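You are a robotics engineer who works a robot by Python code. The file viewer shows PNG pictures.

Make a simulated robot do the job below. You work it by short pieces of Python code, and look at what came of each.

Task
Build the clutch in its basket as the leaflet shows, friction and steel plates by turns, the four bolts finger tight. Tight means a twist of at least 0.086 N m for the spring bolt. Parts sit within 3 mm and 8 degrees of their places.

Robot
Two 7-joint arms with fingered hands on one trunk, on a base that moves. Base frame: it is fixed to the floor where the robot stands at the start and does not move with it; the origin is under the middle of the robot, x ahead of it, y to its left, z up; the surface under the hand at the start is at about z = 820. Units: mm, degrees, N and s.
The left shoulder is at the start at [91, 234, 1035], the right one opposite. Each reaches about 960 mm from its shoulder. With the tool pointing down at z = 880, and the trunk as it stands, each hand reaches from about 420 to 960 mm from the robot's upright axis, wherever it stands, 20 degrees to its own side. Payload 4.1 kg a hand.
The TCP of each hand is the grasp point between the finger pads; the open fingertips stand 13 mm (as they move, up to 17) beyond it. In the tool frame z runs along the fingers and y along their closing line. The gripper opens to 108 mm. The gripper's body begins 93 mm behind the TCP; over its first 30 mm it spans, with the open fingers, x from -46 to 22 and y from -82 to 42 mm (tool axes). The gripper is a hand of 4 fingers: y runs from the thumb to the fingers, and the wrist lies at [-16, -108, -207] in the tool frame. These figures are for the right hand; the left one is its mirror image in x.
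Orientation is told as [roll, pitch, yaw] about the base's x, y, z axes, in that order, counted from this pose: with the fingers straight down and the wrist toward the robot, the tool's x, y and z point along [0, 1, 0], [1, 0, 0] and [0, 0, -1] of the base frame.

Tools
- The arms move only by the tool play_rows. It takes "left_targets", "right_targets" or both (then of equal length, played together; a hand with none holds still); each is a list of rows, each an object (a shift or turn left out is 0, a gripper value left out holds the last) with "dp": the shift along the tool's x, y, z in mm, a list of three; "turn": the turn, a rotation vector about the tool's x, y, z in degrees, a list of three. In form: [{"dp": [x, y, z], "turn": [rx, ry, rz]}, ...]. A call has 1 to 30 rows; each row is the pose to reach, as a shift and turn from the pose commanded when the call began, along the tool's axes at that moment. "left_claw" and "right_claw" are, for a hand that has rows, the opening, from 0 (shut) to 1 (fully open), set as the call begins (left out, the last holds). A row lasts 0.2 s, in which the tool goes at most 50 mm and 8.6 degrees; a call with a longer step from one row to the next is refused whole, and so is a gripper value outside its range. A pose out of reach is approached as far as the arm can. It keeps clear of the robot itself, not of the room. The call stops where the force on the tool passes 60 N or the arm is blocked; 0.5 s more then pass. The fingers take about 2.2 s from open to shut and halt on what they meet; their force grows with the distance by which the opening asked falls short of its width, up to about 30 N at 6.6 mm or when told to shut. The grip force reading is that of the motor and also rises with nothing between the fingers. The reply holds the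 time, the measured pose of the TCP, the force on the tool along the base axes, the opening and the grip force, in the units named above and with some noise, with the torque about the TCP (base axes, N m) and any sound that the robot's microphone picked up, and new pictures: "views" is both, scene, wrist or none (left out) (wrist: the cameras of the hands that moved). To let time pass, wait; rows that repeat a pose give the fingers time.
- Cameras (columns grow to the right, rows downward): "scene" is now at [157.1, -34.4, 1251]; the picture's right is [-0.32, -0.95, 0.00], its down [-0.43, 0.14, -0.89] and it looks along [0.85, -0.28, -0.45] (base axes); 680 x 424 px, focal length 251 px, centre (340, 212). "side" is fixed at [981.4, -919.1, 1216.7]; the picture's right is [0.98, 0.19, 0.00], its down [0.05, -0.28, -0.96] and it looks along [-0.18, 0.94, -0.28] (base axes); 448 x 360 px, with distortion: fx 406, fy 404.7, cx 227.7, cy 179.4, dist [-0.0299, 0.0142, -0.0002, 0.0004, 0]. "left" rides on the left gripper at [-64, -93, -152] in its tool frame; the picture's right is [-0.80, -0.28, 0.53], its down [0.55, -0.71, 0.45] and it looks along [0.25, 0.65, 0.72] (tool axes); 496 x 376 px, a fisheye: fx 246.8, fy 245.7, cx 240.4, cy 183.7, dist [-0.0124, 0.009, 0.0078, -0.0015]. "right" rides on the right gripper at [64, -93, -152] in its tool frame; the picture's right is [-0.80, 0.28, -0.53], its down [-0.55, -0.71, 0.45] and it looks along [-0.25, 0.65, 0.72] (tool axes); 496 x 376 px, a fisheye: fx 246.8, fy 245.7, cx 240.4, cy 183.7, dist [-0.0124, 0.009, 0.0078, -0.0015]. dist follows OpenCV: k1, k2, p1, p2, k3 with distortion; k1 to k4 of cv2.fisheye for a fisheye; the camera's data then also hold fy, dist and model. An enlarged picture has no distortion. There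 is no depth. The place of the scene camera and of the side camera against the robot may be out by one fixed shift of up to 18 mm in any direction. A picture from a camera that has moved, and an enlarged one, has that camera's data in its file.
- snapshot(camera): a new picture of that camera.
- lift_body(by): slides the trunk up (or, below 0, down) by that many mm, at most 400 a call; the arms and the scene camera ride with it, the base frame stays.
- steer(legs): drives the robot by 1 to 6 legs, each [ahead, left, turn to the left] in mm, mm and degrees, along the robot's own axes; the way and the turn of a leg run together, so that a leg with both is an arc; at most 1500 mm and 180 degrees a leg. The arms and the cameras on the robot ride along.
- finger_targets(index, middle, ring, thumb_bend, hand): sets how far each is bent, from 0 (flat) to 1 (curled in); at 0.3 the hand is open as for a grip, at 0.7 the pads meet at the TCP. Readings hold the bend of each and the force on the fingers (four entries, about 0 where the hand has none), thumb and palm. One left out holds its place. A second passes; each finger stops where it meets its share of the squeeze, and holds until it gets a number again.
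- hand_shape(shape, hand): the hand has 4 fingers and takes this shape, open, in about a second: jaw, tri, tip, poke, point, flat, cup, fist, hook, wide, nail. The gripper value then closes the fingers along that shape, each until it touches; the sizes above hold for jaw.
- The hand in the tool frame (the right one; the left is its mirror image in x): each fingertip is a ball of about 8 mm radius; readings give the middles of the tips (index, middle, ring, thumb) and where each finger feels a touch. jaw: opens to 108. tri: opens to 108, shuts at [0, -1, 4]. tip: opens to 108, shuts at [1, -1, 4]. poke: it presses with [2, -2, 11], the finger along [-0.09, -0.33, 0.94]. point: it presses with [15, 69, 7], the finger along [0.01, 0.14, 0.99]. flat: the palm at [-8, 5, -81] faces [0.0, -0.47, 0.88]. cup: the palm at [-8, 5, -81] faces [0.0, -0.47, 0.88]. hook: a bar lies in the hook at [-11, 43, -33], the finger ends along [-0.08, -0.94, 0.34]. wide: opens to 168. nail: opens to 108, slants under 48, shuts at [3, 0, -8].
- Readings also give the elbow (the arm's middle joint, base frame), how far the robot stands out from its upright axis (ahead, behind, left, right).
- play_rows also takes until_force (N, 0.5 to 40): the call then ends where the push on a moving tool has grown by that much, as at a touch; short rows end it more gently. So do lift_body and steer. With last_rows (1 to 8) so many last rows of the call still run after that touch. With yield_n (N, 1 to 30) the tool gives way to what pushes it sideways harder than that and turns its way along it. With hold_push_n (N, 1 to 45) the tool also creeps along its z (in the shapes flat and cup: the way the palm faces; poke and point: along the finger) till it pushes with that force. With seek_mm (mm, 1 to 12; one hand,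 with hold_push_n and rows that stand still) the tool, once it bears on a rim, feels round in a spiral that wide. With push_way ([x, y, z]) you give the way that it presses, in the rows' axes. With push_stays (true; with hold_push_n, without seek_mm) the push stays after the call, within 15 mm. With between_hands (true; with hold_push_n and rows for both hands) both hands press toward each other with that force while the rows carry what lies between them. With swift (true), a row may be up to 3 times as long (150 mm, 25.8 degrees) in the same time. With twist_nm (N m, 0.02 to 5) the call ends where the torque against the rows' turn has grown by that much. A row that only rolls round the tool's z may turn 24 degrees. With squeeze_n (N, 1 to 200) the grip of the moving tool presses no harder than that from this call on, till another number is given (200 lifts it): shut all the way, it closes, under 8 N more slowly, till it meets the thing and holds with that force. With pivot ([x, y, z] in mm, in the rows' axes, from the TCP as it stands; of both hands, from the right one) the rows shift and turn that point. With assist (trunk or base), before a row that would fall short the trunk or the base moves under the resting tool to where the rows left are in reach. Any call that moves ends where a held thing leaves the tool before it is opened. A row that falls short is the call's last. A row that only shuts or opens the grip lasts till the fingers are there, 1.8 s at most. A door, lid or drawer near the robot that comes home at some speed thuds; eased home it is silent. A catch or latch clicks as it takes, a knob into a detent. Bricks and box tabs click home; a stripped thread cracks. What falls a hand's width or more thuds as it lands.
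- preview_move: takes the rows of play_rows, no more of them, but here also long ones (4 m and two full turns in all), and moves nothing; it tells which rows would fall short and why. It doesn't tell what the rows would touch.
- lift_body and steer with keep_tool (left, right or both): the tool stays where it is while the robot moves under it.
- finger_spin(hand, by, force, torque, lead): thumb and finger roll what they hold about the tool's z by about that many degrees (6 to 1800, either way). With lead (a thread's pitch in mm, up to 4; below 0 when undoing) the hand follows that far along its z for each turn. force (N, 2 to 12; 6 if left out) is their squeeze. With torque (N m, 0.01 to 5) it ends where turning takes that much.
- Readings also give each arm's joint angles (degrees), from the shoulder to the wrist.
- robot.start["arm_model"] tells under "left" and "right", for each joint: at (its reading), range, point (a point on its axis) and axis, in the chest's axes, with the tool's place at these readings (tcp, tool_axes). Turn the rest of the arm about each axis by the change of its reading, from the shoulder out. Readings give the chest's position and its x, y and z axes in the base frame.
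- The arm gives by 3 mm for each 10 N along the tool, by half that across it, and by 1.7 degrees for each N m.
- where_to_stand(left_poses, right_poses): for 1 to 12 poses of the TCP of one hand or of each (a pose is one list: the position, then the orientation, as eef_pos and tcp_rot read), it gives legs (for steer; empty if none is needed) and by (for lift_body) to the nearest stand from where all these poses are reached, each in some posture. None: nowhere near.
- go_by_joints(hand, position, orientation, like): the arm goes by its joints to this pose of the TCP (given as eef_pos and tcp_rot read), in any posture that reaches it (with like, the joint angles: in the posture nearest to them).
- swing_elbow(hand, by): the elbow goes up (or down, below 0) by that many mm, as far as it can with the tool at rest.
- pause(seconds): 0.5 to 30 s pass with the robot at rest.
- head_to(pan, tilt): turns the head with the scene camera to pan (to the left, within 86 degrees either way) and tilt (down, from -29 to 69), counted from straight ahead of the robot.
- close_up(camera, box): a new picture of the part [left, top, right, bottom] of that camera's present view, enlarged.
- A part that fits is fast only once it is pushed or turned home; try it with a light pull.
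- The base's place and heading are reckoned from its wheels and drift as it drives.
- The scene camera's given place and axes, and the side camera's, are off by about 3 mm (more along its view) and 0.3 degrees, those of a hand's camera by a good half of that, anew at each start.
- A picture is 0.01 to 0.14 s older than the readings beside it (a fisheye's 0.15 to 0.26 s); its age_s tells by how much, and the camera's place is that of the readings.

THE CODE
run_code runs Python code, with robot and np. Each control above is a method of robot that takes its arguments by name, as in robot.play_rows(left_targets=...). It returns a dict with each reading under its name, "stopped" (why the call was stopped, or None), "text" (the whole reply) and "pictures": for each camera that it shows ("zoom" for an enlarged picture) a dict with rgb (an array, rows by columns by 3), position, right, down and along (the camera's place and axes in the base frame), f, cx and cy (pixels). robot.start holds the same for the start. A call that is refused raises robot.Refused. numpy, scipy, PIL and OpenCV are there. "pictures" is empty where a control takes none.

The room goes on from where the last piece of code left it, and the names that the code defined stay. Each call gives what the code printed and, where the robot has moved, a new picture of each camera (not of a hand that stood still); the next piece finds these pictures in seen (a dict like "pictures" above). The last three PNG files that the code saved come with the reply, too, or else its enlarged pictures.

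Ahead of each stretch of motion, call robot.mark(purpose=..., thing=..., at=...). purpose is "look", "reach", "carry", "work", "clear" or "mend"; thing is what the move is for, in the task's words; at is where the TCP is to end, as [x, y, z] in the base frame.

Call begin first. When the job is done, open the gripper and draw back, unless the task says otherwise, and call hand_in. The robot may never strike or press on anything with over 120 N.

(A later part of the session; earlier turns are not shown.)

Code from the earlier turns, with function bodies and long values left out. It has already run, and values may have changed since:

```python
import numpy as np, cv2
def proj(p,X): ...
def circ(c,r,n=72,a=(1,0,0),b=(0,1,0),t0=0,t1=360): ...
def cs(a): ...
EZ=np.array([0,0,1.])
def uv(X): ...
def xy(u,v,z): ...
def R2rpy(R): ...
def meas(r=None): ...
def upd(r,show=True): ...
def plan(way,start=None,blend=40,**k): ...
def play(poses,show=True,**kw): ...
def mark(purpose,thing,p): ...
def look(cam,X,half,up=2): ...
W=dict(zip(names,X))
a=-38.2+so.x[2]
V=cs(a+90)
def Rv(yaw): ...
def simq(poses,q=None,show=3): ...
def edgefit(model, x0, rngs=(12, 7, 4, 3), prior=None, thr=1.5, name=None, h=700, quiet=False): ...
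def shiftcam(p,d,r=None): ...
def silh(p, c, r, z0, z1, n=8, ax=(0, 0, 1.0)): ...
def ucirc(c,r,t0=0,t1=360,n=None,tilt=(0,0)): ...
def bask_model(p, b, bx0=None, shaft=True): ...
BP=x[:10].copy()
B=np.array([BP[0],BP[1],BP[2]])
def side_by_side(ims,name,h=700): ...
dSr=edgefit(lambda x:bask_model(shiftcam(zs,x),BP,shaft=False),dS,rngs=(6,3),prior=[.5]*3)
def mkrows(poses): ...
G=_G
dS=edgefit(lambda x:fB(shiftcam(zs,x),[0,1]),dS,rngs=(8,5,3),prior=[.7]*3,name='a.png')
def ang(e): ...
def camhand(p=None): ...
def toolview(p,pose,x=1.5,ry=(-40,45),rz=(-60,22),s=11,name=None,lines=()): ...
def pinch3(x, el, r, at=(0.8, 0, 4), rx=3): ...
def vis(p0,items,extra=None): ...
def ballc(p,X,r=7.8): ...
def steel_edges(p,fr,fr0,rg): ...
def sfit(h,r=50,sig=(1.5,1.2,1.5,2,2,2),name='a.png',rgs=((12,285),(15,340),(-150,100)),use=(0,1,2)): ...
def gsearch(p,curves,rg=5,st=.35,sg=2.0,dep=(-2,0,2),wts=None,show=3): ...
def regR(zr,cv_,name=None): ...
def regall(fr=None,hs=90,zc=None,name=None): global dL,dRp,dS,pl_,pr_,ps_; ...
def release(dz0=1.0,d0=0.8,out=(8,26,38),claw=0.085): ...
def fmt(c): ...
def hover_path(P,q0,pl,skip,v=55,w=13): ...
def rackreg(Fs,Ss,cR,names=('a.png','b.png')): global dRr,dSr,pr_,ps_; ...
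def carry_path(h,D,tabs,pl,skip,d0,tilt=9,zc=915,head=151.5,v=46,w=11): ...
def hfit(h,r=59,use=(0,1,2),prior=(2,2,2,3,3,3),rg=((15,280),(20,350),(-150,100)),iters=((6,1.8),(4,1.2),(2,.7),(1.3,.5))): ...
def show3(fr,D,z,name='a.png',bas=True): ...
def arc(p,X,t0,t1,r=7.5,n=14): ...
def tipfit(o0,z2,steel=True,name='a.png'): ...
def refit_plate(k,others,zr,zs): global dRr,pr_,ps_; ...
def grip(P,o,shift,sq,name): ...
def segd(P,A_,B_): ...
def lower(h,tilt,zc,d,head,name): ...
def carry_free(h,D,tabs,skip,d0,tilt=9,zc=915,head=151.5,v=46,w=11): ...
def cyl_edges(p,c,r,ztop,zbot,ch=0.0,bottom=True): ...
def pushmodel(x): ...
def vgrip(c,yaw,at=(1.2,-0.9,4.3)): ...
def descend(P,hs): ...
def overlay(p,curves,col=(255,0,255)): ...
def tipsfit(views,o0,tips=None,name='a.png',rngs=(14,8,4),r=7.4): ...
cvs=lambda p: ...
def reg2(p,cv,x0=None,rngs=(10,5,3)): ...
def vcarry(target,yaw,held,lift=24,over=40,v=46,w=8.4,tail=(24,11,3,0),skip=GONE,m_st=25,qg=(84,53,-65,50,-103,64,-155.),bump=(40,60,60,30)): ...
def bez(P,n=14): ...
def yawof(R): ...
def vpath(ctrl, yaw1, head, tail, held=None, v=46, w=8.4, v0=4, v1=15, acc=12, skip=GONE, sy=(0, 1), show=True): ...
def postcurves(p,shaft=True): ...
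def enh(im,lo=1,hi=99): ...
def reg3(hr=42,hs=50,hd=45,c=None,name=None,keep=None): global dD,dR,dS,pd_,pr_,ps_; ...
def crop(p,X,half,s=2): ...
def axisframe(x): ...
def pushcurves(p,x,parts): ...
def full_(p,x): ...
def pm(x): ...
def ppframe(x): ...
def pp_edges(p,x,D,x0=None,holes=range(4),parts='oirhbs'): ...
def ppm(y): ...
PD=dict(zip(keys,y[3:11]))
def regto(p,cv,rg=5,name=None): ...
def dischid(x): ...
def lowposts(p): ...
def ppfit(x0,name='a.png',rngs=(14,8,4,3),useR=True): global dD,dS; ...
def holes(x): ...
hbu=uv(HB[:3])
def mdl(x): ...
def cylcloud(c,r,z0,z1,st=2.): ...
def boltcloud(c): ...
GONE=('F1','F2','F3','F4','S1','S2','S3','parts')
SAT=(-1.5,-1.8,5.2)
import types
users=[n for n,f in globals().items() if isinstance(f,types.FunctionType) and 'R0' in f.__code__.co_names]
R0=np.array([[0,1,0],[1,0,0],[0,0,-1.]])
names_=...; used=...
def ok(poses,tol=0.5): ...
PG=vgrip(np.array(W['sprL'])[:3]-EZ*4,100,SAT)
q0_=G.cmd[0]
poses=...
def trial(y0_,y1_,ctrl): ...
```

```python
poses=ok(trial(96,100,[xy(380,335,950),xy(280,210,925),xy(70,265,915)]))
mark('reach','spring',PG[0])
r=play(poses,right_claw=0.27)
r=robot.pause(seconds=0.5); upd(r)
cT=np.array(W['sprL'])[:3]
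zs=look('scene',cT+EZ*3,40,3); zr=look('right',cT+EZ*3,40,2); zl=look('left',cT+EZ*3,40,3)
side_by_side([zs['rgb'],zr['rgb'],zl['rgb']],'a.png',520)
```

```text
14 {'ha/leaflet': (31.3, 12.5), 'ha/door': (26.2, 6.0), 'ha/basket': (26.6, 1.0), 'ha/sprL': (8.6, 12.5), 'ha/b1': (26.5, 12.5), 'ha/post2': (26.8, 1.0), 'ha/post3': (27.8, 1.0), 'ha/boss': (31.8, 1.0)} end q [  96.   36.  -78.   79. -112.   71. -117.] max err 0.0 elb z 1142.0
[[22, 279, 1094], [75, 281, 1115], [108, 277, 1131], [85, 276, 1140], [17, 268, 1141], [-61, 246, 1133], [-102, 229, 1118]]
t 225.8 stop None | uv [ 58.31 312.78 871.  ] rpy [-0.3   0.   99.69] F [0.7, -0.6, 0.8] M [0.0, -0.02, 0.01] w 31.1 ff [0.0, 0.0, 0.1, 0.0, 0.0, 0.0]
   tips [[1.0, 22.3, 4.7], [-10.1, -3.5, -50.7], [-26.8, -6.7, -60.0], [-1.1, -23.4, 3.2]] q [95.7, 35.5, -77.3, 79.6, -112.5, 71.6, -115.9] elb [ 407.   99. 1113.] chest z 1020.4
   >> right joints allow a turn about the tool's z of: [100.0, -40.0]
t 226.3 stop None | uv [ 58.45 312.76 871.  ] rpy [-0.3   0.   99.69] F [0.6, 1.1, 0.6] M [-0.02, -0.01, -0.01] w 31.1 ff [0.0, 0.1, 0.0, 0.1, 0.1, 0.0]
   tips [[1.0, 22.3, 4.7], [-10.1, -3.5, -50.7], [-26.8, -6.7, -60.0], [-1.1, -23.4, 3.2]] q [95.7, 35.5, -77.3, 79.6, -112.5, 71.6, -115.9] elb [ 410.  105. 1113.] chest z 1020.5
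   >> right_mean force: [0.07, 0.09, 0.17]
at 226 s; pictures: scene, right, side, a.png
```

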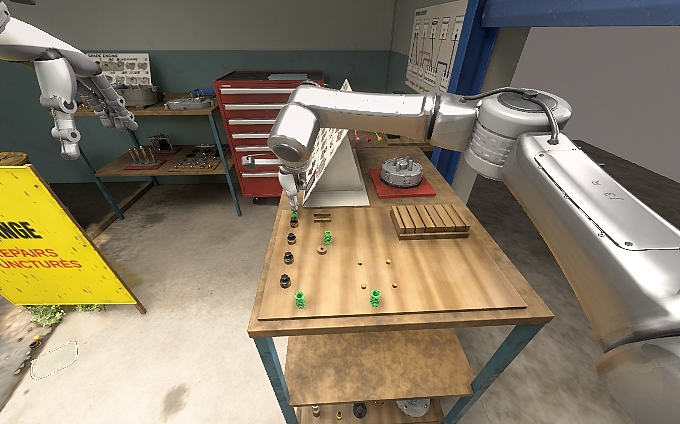

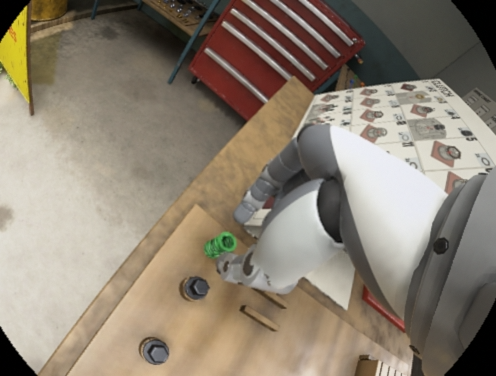

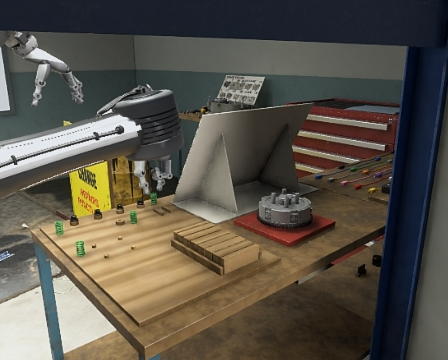

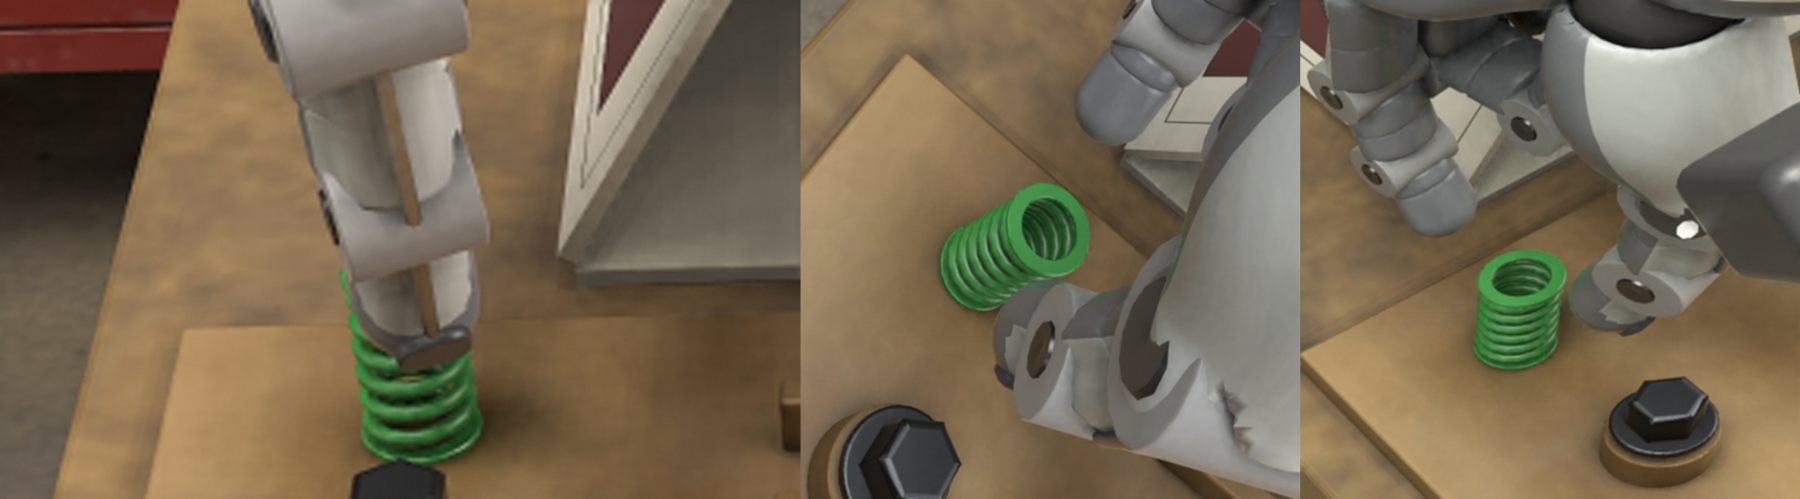

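```python
def spr_edges(p,x,x0=None,parts='oib'):
    # x: u,v,z of the top's middle, tilt to U, tilt to V
    c,e1,e2,n=axisframe(x); c0=c if x0 is None else axisframe(x0)[0]; A0=ang(p['position']-c0); out=[]
    if 'o' in parts: out+=[circ(c,8.45,7,e1,e2,A0+t,A0+t+30) for t in range(90,270,30)]
    if 'n' in parts: out+=[circ(c,8.45,7,e1,e2,A0+t,A0+t+30) for t in range(-90,90,30)]
    if 'i' in parts: out+=[circ(c,5.7,7,e1,e2,A0+t,A0+t+45) for t in range(0,360,45)]
    if 'b' in parts: out+=[circ(c-n*27.9,8.45,7,e1,e2,A0+t,A0+t+30) for t in range(-75,75,30)]
    return out
def hexcurves(c,ph=30,r=6.85,dz=-.35):
    vs=[np.array(c)+EZ*dz+r*cs(a+ph+60*k) for k in range(7)]
    return [np.linspace(vs[k]*.85+vs[k+1]*.15,vs[k]*.15+vs[k+1]*.85,6) for k in range(6)]
def holder_edges(p,c):
    A0=ang(p['position']-c); return [ucirc(np.r_[c[:2],829.6],10.5,A0-70,A0+70,14)]
xs0=np.r_[uv(cT),0,0]
def pickreg(p,cv,name=None,dep=(0,),rg=6):
    x=gsearch(p,cv,rg=rg,st=.25,sg=2.5,dep=dep); x=edgefit(lambda x:[(shiftcam(p,x),c) for c in cv],x,rngs=(6,4,3),prior=[.7]*3,quiet=True); print('reg',x.round(2),'in cam axes',np.round([x@p[k] for k in ('right','down','along')],2)); return shiftcam(p,x)
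cvr=spr_edges(zr,xs0,parts='oib'); cvl=spr_edges(zl,xs0,parts='oib')+holder_edges(zl,W['b1'][:3]); 
pr_=pickreg(zr,cvr,dep=(-3,0,3)); pl_=pickreg(zl,cvl,rg=8); ps_=shiftcam(zs,dSr); cvs_=spr_edges(zs,xs0,parts='b')
side_by_side([overlay(pr_,cvr+hexcurves(W['b1'][:3])),overlay(pl_,cvl+hexcurves(W['b1'][:3])),overlay(ps_,cvs_+hexcurves(W['b1'][:3]))],'b.png',560)
o_=tipsfit([(pr_,0,50,200),(pr_,3,190,280),(pl_,0,0,150),(pl_,3,120,250),(ps_,3,130,190)],[0,0,0])
print('camera says hand at',G.cmd[1].T@(camhand(pr_)[0]-G.cmd[0]))
```

```text
gsearch [ 0.99 -0.5   0.25 -3.  ] next [ 0.93 -0.75  2.    3.  ]
reg [-2.23 -1.9   2.44] in cam axes [-0.34  0.21 -3.79]
gsearch [ 0.98  0.5  -1.25  0.  ] next [ 0.6   1.5  -1.75  0.  ]
reg [ 0.97 -0.02  1.05] in cam axes [-0.03 -1.27 -0.64]
fit [ 0.49 -0.93 -1.51] med 0.86 n 54
camera says hand at [ 3.41 -0.45 -0.81]
at 226 s; pictures: b.png, a.png
```

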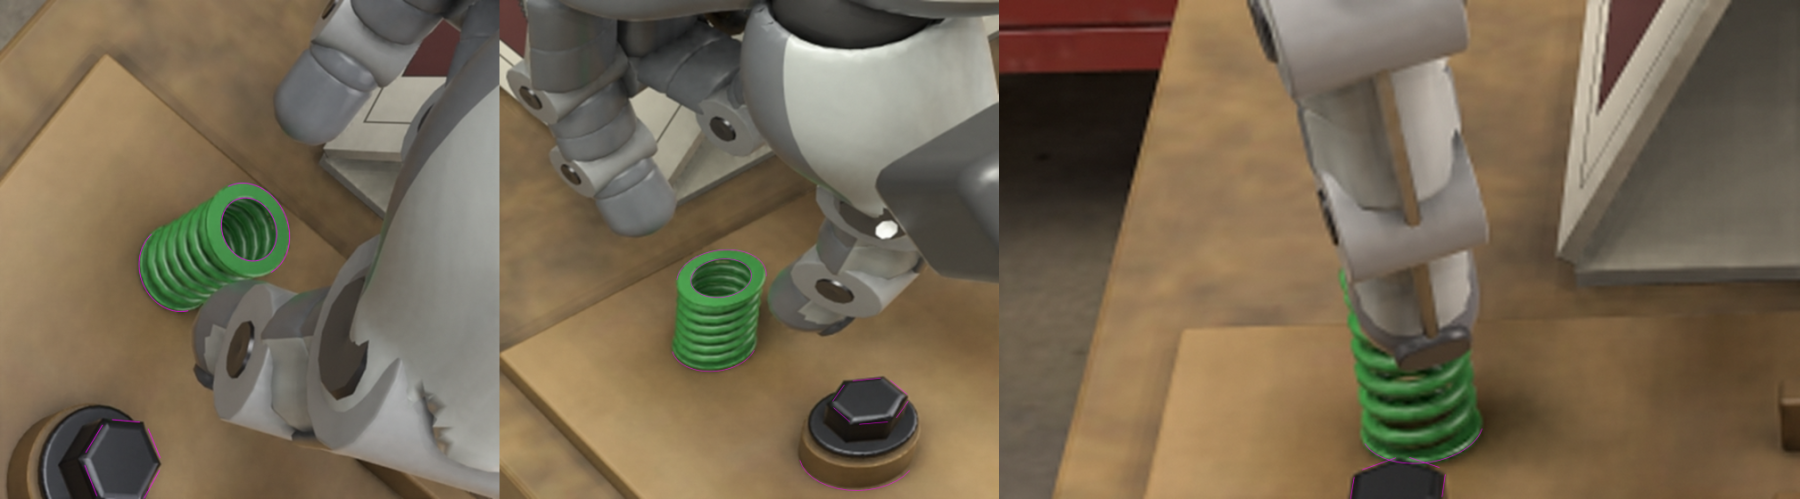

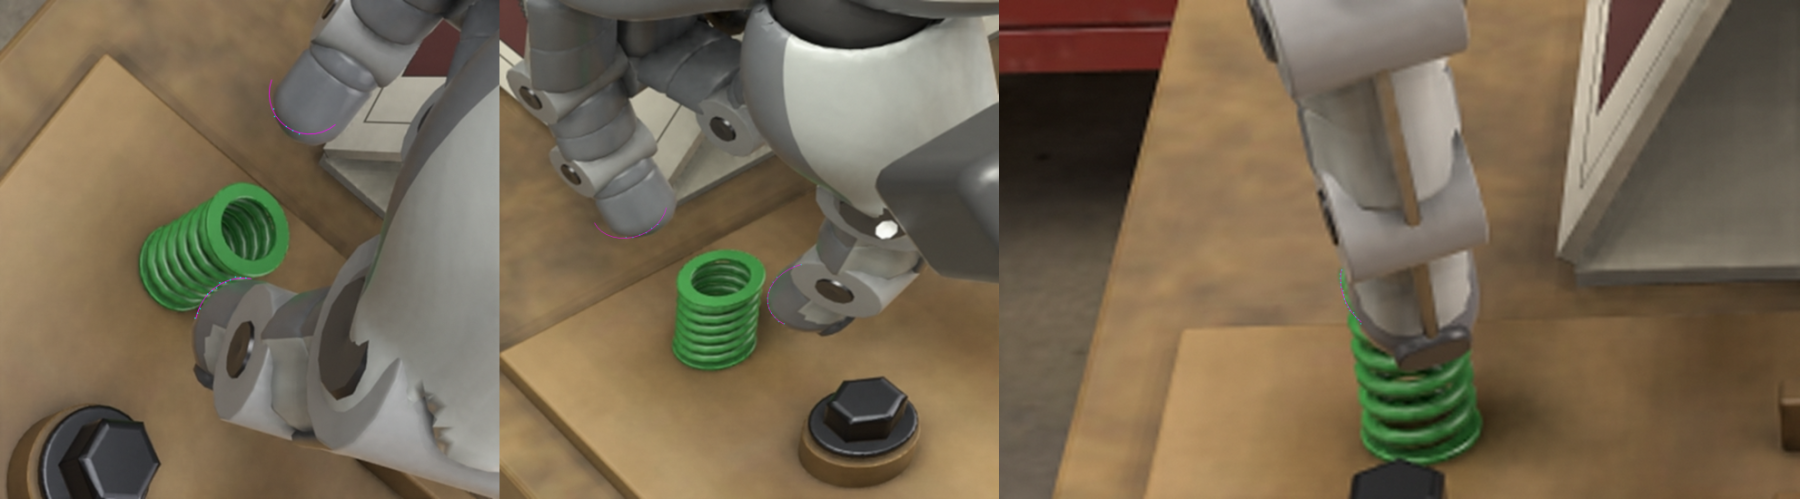

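```python
def ballfit(views,X0,r=7.4,rg=4):
    rays=[]; cvs__=[]
    for p,t0,t1 in views:
        cv=[arc(p,X0,t0+(t1-t0)*i/3,t0+(t1-t0)*(i+1)/3,r,8) for i in range(3)]
        x=gsearch(p,cv,rg=rg,st=.15,sg=2.,dep=(0,),show=0); Xk=X0-x; d=Xk-p['position']; rays.append((p['position'],d/np.linalg.norm(d)))
    A_=sum(np.eye(3)-np.outer(d,d) for o,d in rays)+1e-3*np.eye(3); b__=sum((np.eye(3)-np.outer(d,d))@o for o,d in rays)+1e-3*X0; X=np.linalg.solve(A_,b__)
    print('ball miss',[round(np.linalg.norm(np.cross(X-o,d)),2) for o,d in rays],'tool',(G.cmd[1].T@(X-G.cmd[0])).round(2)); return X
def tips2(vi,vt,name='a.png',half=None):
    T_=lambda t:G.cmd[0]+G.cmd[1]@np.array(t); h=G.r['right_width']/2+7.5 if half is None and 'right_width' in G.r else half
    Xi=ballfit(vi,T_([0,h-.5,4])); Xt=ballfit(vt,T_([0,-h-.5,3.5])); ims_=[]
    for p in {id(v[0]):v[0] for v in vi+vt}.values(): ims_.append(overlay(p,[arc(p,X,t0,t1,7.4) for X,vs in ((Xi,vi),(Xt,vt)) for q,t0,t1 in vs if q is p]))
    side_by_side(ims_,name,560); m=G.cmd[1].T@((Xi+Xt)/2-G.cmd[0]); print('middle in commanded tool axes',m.round(2)); return Xi,Xt,m
print([k for k in G.r if k.startswith('right')])
Xi,Xt,m_=tips2([(pr_,50,200),(pl_,0,150)],[(pr_,190,280),(pl_,120,250),(ps_,120,165)],half=22.5)
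```

```text
['right_eef_pos', 'right_tcp_rot', 'right_contact_force', 'right_mean force', 'right_moment', 'right_grip_width', 'right_finger_force', 'right_shape', 'right_bend', 'right_finger forces', 'right_fingertips', 'right_joint angles', 'right_elbow']
ball miss [np.float64(0.07), np.float64(0.07)] tool [-0.45 20.65  3.94]
ball miss [np.float64(0.77), np.float64(0.45), np.float64(0.42)] tool [ -2.26 -23.19   4.01]
middle in commanded tool axes [-1.35 -1.27  3.98]
at 226 s; pictures: a.png
```

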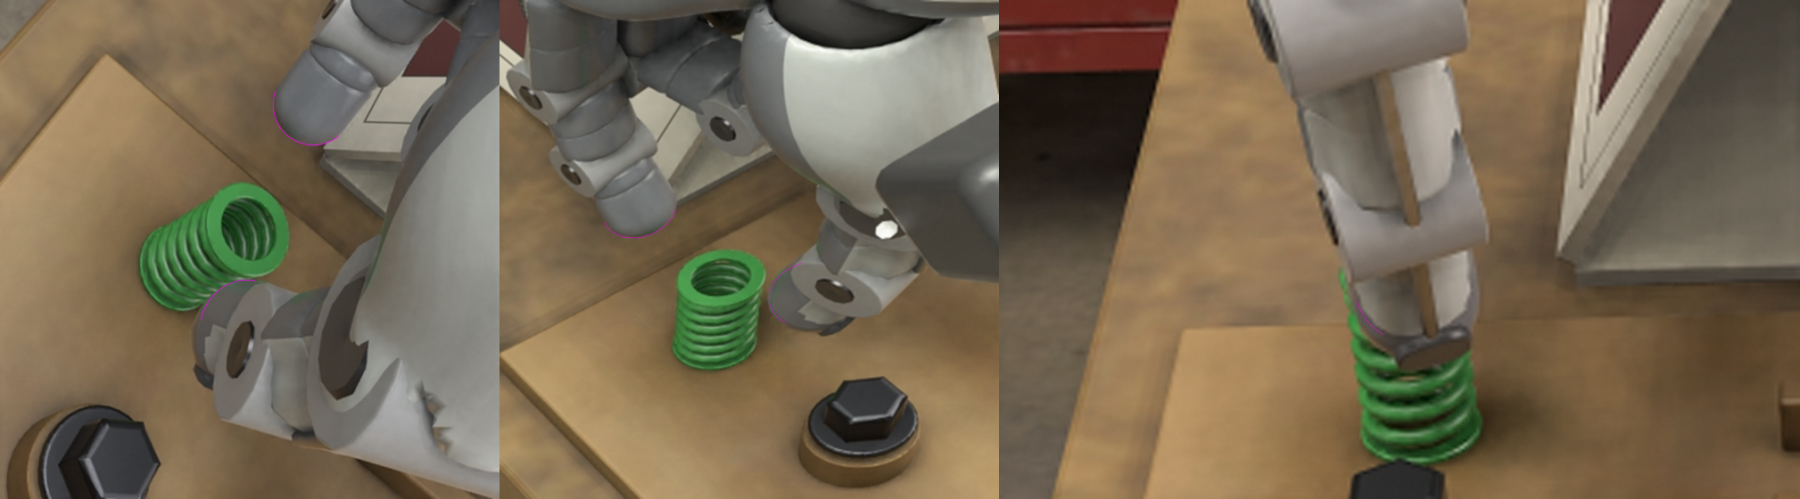

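```python
cB=np.r_[B[:2],890.]
zs=look('scene',cB,72,2); zd=look('side',cB,70,2.5)
def post_edges(p,c,parts='hos'):
    A0=ang(p['position']-c); out=[]
    if 'h' in parts: out+=[ucirc(c,3.25,A0+100,A0+260,10),ucirc(c,3.25,A0-80,A0+80,10)]
    if 'o' in parts: out+=[ucirc(c-EZ*.3,4.7,A0+110,A0+250,10)]
    if 's' in parts: out+=silh(p,np.r_[c[:2],0],4.96,893,901.5,6)
    return out
cvb=[vis(p,bask_model(p,BP,shaft=False),dischid([hbu[0],hbu[1],874,46.8,0,0])) for p in (zs,zd)]
dS=edgefit(lambda x:[(shiftcam(zs,x),c) for c in cvb[0]],dS,rngs=(6,4,3),prior=[.5]*3,quiet=True); dD=edgefit(lambda x:[(shiftcam(zd,x),c) for c in cvb[1]],[0,0,0],rngs=(6,4,3),prior=[.5]*3,quiet=True)
print(dS.round(2),dD.round(2)); ps_,pd_=shiftcam(zs,dS),shiftcam(zd,dD)
def postsof(x): return [xy(x[0],x[1],x[2])+28*cs(a+x[3]+90*k) for k in range(4)]
xp_=edgefit(lambda x:[(p,c) for p in (ps_,pd_) for q in postsof(x) for c in post_edges(p,q,'os')],[hbu[0],hbu[1],903,46.8],rngs=(6,4,3),name='a.png')
xq_=edgefit(lambda x:[(p,c) for p in (ps_,pd_) for c in pp_edges(p,x,PD,[hbu[0],hbu[1],874,46.8,0,0],holes=[],parts='ibst')+[ucirc(xy(x[0],x[1],x[2]+5.8),47.8,ang(p['position']-B)-70,ang(p['position']-B)+70,30)]],[hbu[0],hbu[1],874,46.8,0,0],rngs=(8,5,3),name='b.png',prior=[.1,.1,.1,5,.1,.1])
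```

```text
[ 0.7   0.14 -0.61] [-0.03  0.09  0.14]
fit [384.16 478.68 902.65  47.16] med 0.7 n 161
fit [384.35 478.74 874.04  45.16   0.04   0.02] med 0.8 n 125
at 226 s; pictures: a.png, b.png
```

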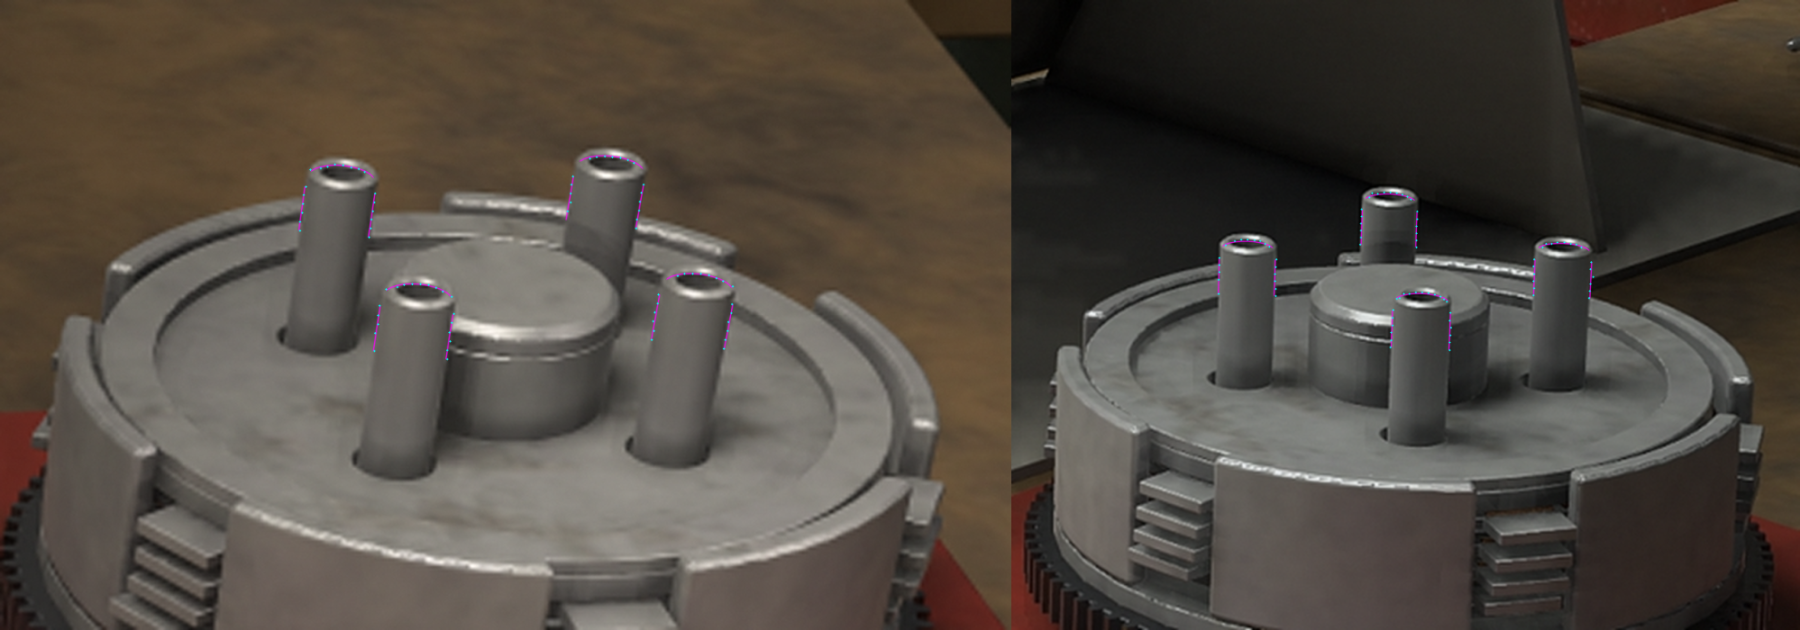

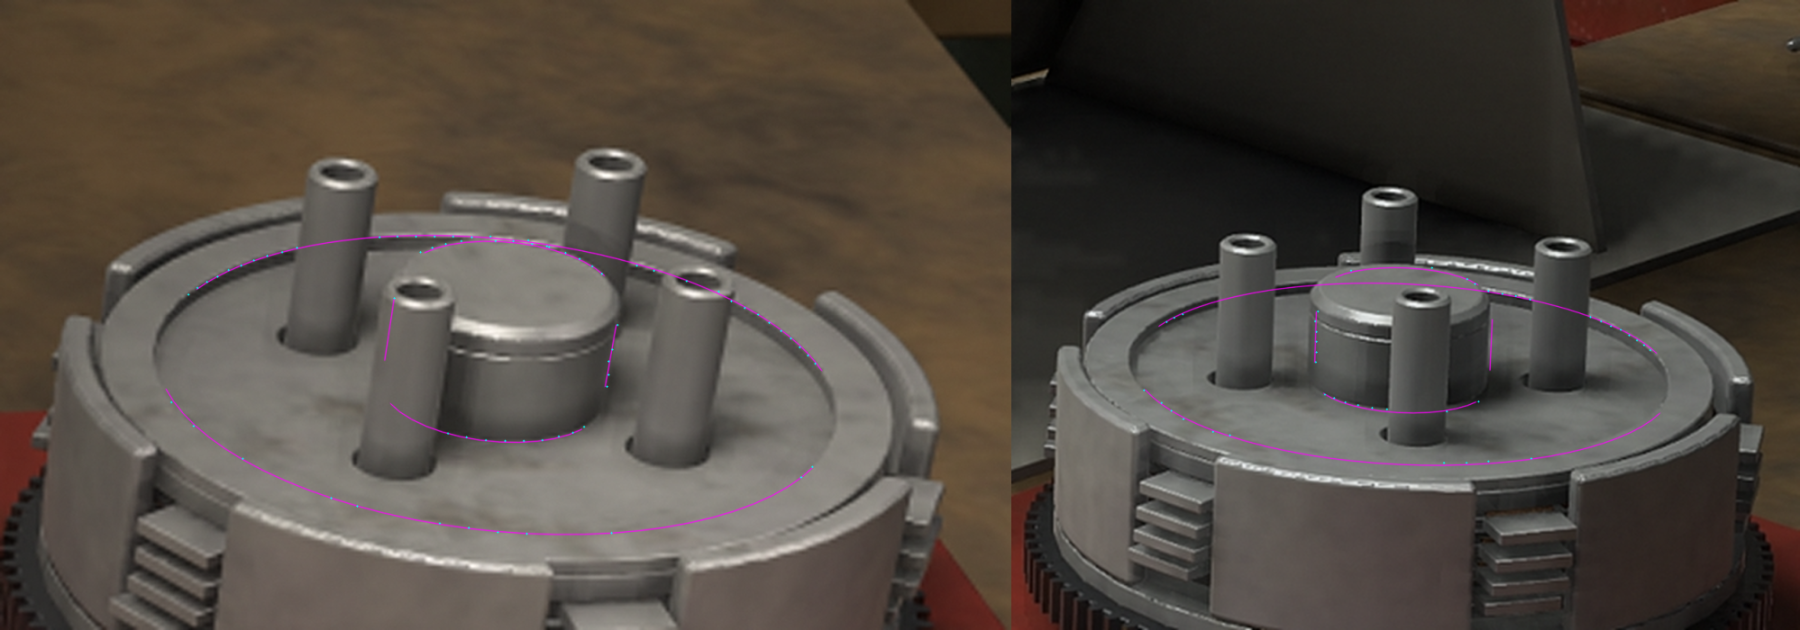

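```python
POST=postsof([384.2,478.7,903.1,47.15])
SAT=(-1.0,-1.3,4.0)
PG=vgrip(cT-EZ*4.2,100,SAT)
mark('reach','spring',PG[0])
r=play(ok(descend(PG,(8,2.5,0))))
r=play([PG]*3,right_claw=0,squeeze_n=10)
zs=look('scene',cT-EZ*6,34,3); zr=look('right',cT-EZ*6,34,2); zl=look('left',cT-EZ*6,34,3)
side_by_side([zs['rgb'],zr['rgb'],zl['rgb']],'a.png',520)
def heldspr(at=SAT,up=4.2):
    t=np.linspace(0,2*np.pi,16,endpoint=False); return np.vstack([np.c_[at[0]+8.5*np.cos(t),at[1]+8.5*np.sin(t),np.full(16,at[2]-up+h)] for h in (0,7,14,21,28)])
def to_post(k,yaw,ctrl,gap=5,lift=24,hp=None,show=True,at=None,L=23.8,hs=(9,2.5,0)):
    hov_=vgrip(POST[k]+EZ*(gap+L),yaw,SAT if at is None else at); q_=G.cmd[0]
    ps__=vpath(ctrl+[hov_[0]+EZ*34,hov_[0]+EZ*19],yaw,[(q_+EZ*lift,G.cmd[1])],descend(hov_,hs),heldspr() if hp is None else hp,v0=5,show=show)
    return ps__,hov_
GONE=GONE+('sprL',); vpath.__defaults__=tuple(GONE if isinstance(d,tuple) and d and d[0]=='F1' else d for d in vpath.__defaults__)
for ctrl in ([xy(66,280,930),xy(250,190,935),xy(375,330,960)],[xy(66,270,925),xy(280,210,930),xy(370,350,965)]):
    poses,hov=to_post(1,88,ctrl)
```

```text
t 227.2 stop None | uv [ 59.63 312.52 856.4 ] rpy [-0.3   0.   99.69] F [-0.5, -0.2, -0.6] M [0.01, 0.01, -0.02] w 31.1 ff [0.1, 0.1, 0.0, 0.0, 0.1, 0.0]
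   tips [[1.0, 22.3, 4.7], [-10.1, -3.5, -50.7], [-26.8, -6.7, -60.0], [-1.1, -23.4, 3.2]] q [94.6, 35.3, -78.0, 80.1, -113.6, 70.8, -115.0] elb [ 410.  107. 1105.] chest z 1020.5
   >> right joints allow a turn about the tool's z of: [100.0, -40.0]
t 229.3 stop None | uv [ 59.47 312.4  856.4 ] rpy [-0.3   0.   99.69] F [-0.3, 0.5, 0.2] M [-0.01, -0.01, -0.01] w 12.5 ff [8.5, 0.0, 0.1, 0.0, 8.6, 0.0]
   tips [[1.0, 14.2, 4.5], [-9.0, -2.8, -58.2], [-26.8, -6.3, -68.4], [-0.5, -13.8, 2.6]] q [94.6, 35.3, -78.0, 80.0, -113.6, 70.8, -115.0] elb [ 410.  107. 1105.] chest z 1020.5
   >> right_mean force: [0.26, -0.21, 0.05] | right_touch: [[1.0, 9.0, 3.8], -, -, [0.0, -8.3, 2.9]] | right joints allow a turn about the tool's z of: [100.0, -40.0]
17 {'ha/leaflet': (31.5, 2.5), 'ha/door': (22.0, 7.0), 'ha/basket': (22.0, 15.5), 'ha/b1': (29.5, 1.0), 'ha/post1': (22.0, 15.5), 'ha/post2': (31.6, 15.5), 'ha/boss': (31.4, 15.5), 'he/table': (27.3, 1.0), 'he/basket': (5.5, 15.5), 'he/b1': (20.8, 1.5), 'he/post0': (26.2, 15.5), 'he/post1': (5.9, 15.5), 'he/post2': (25.7, 15.5), 'he/boss': (14.3, 15.5)} end q [  91.   48.  -73.   40.  -98.   63. -160.] max err 0.0 elb z 1148.0
[[59, 311, 867], [62, 307, 886], [81, 291, 903], [116, 277, 916], [158, 271, 926], [199, 274, 934], [240, 288, 940], [276, 310, 946], [306, 340, 952], [330, 375, 956], [348, 414, 959], [358, 452, 961], [362, 481, 960], [363, 499, 955], [363, 499, 945], [363, 499, 938], [363, 499, 936]]
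16 {'ha/leaflet': (28.5, 5.5), 'ha/door': (24.2, 7.5), 'ha/basket': (22.0, 14.5), 'ha/b1': (29.1, 1.0), 'ha/post1': (22.0, 14.5), 'ha/post2': (31.6, 14.5), 'ha/boss': (31.4, 14.5), 'he/table': (28.9, 1.0), 'he/basket': (5.5, 14.5), 'he/b1': (20.2, 1.5), 'he/post0': (26.2, 14.5), 'he/post1': (5.9, 14.5), 'he/post2': (25.7, 14.5), 'he/boss': (14.3, 14.5)} end q [  91.   48.  -73.   40.  -98.   63. -160.] max err 0.0 elb z 1145.0
[[59, 311, 868], [63, 304, 888], [88, 287, 903], [130, 276, 915], [174, 276, 925], [218, 285, 933], [259, 303, 941], [294, 331, 948], [323, 366, 954], [344, 406, 959], [357, 448, 961], [362, 480, 961], [363, 499, 955], [363, 499, 945], [363, 499, 938], [363, 499, 936]]
at 229 s; pictures: scene, right, side, a.png
```

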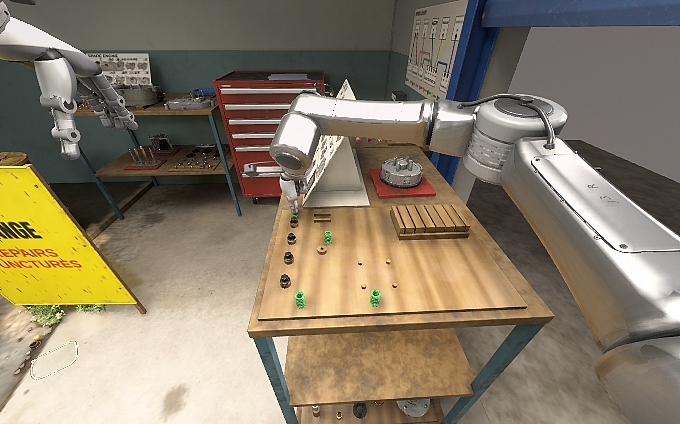

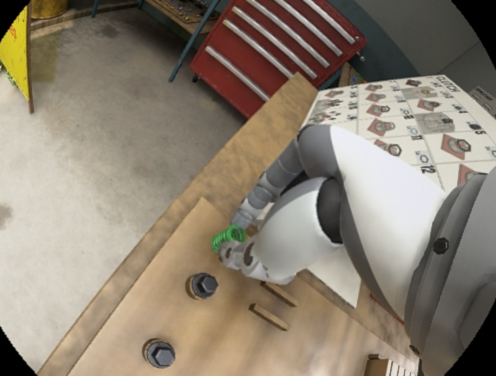

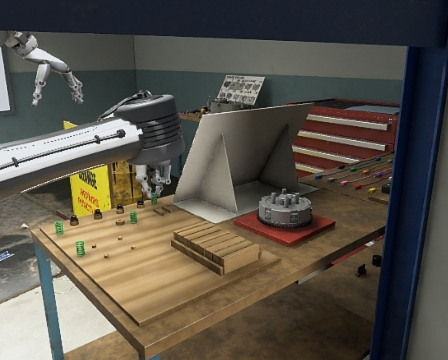

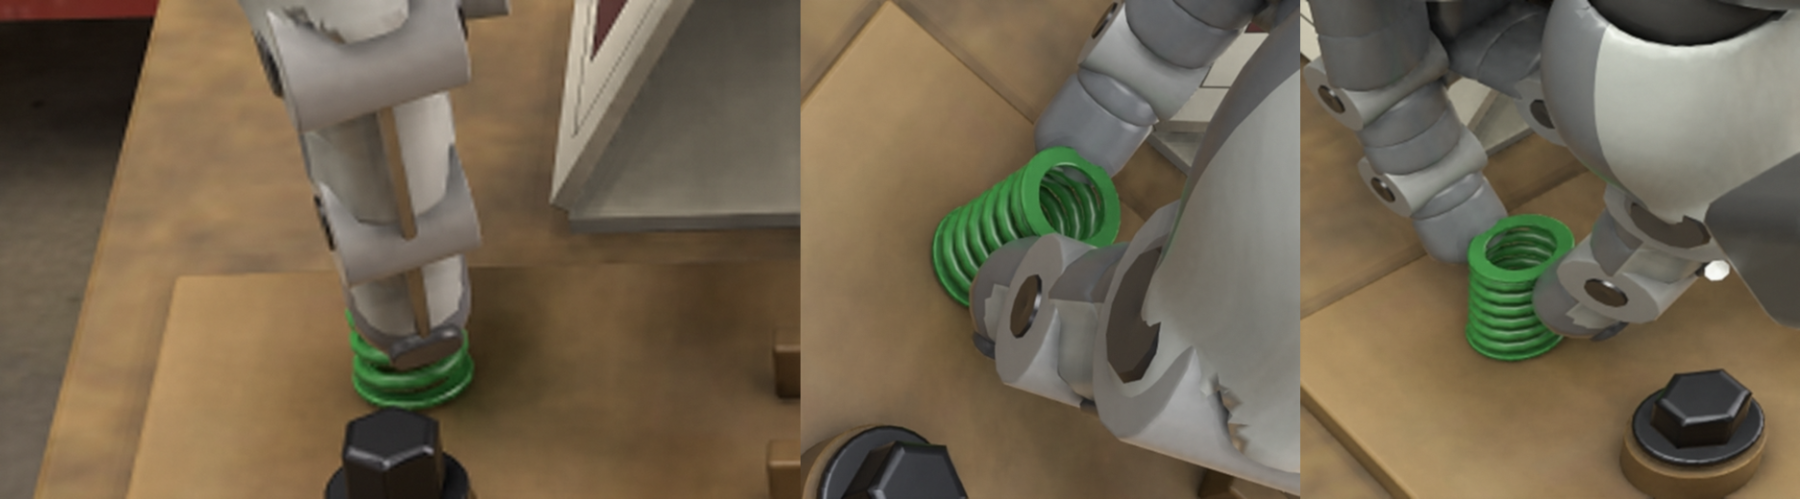

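```python
mark('carry','spring',hov[0]-EZ*31)
r=play(ok(poses))
r=robot.pause(seconds=0.5); upd(r)
def shots(c,hs=46,hd=42,hr=40):
    global zs,zd,zr
    zs=look('scene',c,hs,2); zd=look('side',c,hd,2.5); zr=look('right',c,hr,2)
    side_by_side([zs['rgb'],zd['rgb'],zr['rgb']],'a.png',520)
shots(POST[1]+EZ*8)
```

```text
t 233.8 stop None | uv [361.65 500.09 934.7 ] rpy [ 0.    0.   87.79] F [0.4, 0.3, -0.6] M [0.0, -0.02, 0.04] w 12.5 ff [8.1, 0.0, 0.0, 0.1, 8.2, 0.0]
   tips [[0.4, 13.0, 4.3], [-8.9, -1.5, -64.4], [-27.0, -4.3, -71.3], [-0.5, -13.8, 2.6]] q [91.0, 49.0, -73.2, 41.8, -98.0, 63.8, -158.9] elb [ 502.   81. 1105.] chest z 1018.5
   >> right_touch: [[0.7, 8.5, 3.5], -, -, [-0.1, -7.9, 3.2]] | right joints allow a turn about the tool's z of: [50.0, 0.0]
t 234.3 stop None | uv [361.65 500.09 934.8 ] rpy [ 0.1   0.   87.79] F [0.0, -0.4, 0.7] M [0.0, 0.0, 0.01] w 13.9 ff [9.0, 0.1, 0.0, 0.0, 9.0, 0.0]
   tips [[0.4, 13.0, 4.3], [-8.9, -1.5, -64.4], [-27.0, -4.3, -71.3], [-0.5, -13.8, 2.6]] q [91.0, 49.0, -73.2, 41.8, -98.0, 63.8, -158.9] elb [ 502.   81. 1105.] chest z 1018.5
   >> right_mean force: [-0.27, -0.1, 0.38] | right_touch: [[1.0, 8.1, 4.3], -, -, [-0.3, -7.3, 3.3]]
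at 234 s; pictures: scene, right, side, a.png
```

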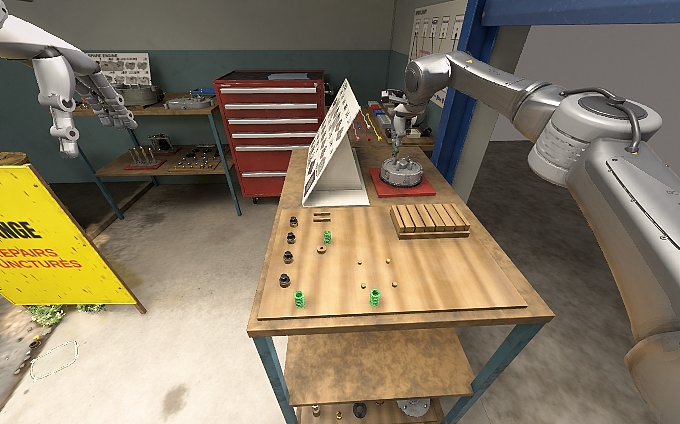

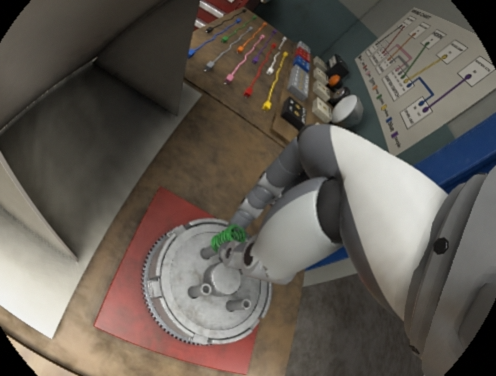

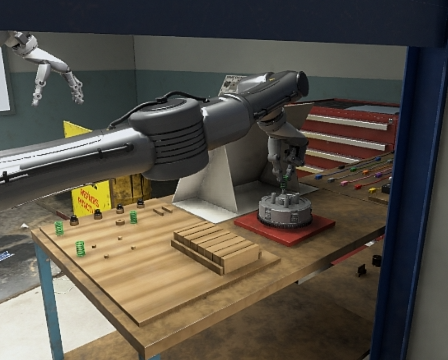

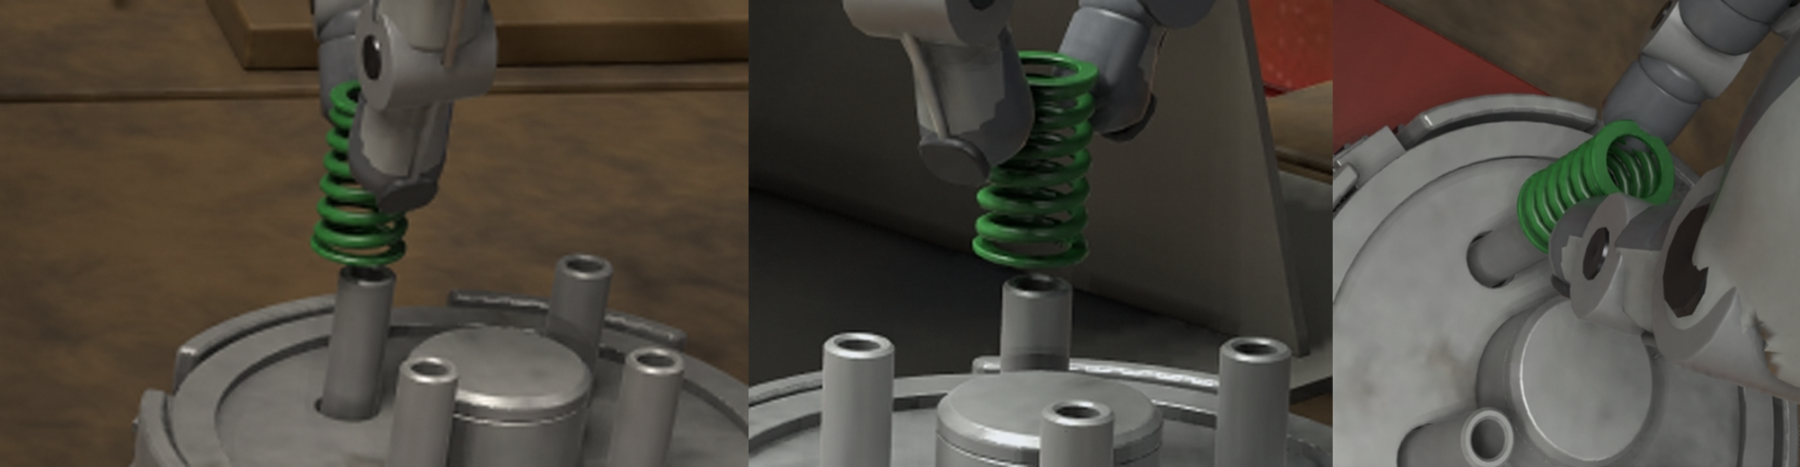

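```python
def regposts(ks=range(4),right=True,tops=None):
    global ps_,pd_,pr_,dS,dD
    tops=ks if tops is None else tops
    def cvof(p): return vis(p,[(p,c) for k in ks for c in silh(p,np.r_[POST[k][:2],0],4.96,893,901.5,6)]+[(p,ucirc(POST[k],3.1,ang(p['position']-POST[k])+t,ang(p['position']-POST[k])+t+160,10)) for k in tops for t in (100,-80)])
    c1_=cvof(shiftcam(zs,dS)); dS=edgefit(lambda x:[(shiftcam(zs,x),c) for c in c1_],dS,rngs=(6,4,3),prior=[.5]*3,quiet=True)
    c2_=cvof(zd); dD=edgefit(lambda x:[(shiftcam(zd,x),c) for c in c2_],dD,rngs=(6,4,3),prior=[.5]*3,quiet=True)
    ps_,pd_=shiftcam(zs,dS),shiftcam(zd,dD); print('dS',dS.round(2),'dD',dD.round(2)); return c1_,c2_
def green(p):
    f_=p['rgb'].astype(float); g_=(f_[...,1]-(f_[...,0]+f_[...,2])/2)/(f_.sum(2)/3+12); q=dict(p); q['rgb']=np.repeat(np.clip(g_*330,0,255).astype(np.uint8)[...,None],3,2); return q
def sprfit(k,x0=None,name='b.png',rngs=(14,8,5,3)):
    # x: middle of the bottom ring u,v,z; tilt to U, to V
    if x0 is None: x0=np.r_[uv(G.cmd[0]+G.cmd[1]@(np.array(SAT)+[0,0,23.8])),0,0]
    gs,gd=green(ps_),green(pd_)
    def curves(p,x):
        c,e1,e2,n=axisframe(x); A0=ang(p['position']-POST[k])
        return [circ(c,8.45,7,e1,e2,A0+t,A0+t+30) for t in range(-90,90,30)]+[circ(c+n*27.9,8.45,5,e1,e2,A0+t,A0+t+20) for t in range(80,280,20)]
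    def m2(p,cv):
        q=np.round(proj(p,cv)).astype(int); H_,W_=p['rgb'].shape[:2]; s_=int(1.6*p['f']/np.linalg.norm(cv[0]-p['position'])); 
        return all(p['rgb'][max(0,j-s_):j+s_,max(0,i-s_):i+s_,0].max(initial=0)>90 for i,j in q)
    x=np.array(x0,float)
    for it in range(2):
        ms=[[m2(p,c) for c in curves(p,x)] for p in (gs,gd)]
        x=edgefit(lambda x:[(p,c) for p,m in zip((gs,gd),ms) for c,o in zip(curves(p,x),m) if o],x,rngs=rngs,prior=[.05,.05,.05,.05,.05],name=name if it else None,quiet=not it,h=600)
    u_=uv(POST[k]); print('spring foot from the post: U %.2f V %.2f, gap %.1f, tilt %.2f %.2f'%(x[0]-u_[0],x[1]-u_[1],x[2]-u_[2],x[3],x[4])); return x
c1_,c2_=regposts(tops=(0,2,3))
xs=sprfit(1)
def sprshow(x,cs__=(),name='a.png'):
    c,e1,e2,n=axisframe(x); rings=[circ(c+n*h,8.45,40,e1,e2,0,360) for h in (0,27.9)]
    side_by_side([overlay(p,rings+list(k)) for p,k in zip((ps_,pd_),cs__ or ((),()))],name,640)
sprshow(xs,(c1_,c2_))
```

```text
dS [ 0.6   0.06 -0.71] dD [ 0.04 -0.03 -0.01]
fit [363.66 497.75 908.12   0.     0.  ] med 1.01 n 90
spring foot from the post: U -0.01 V 0.01, gap 5.0, tilt 0.00 0.00
at 234 s; pictures: b.png, a.png
```

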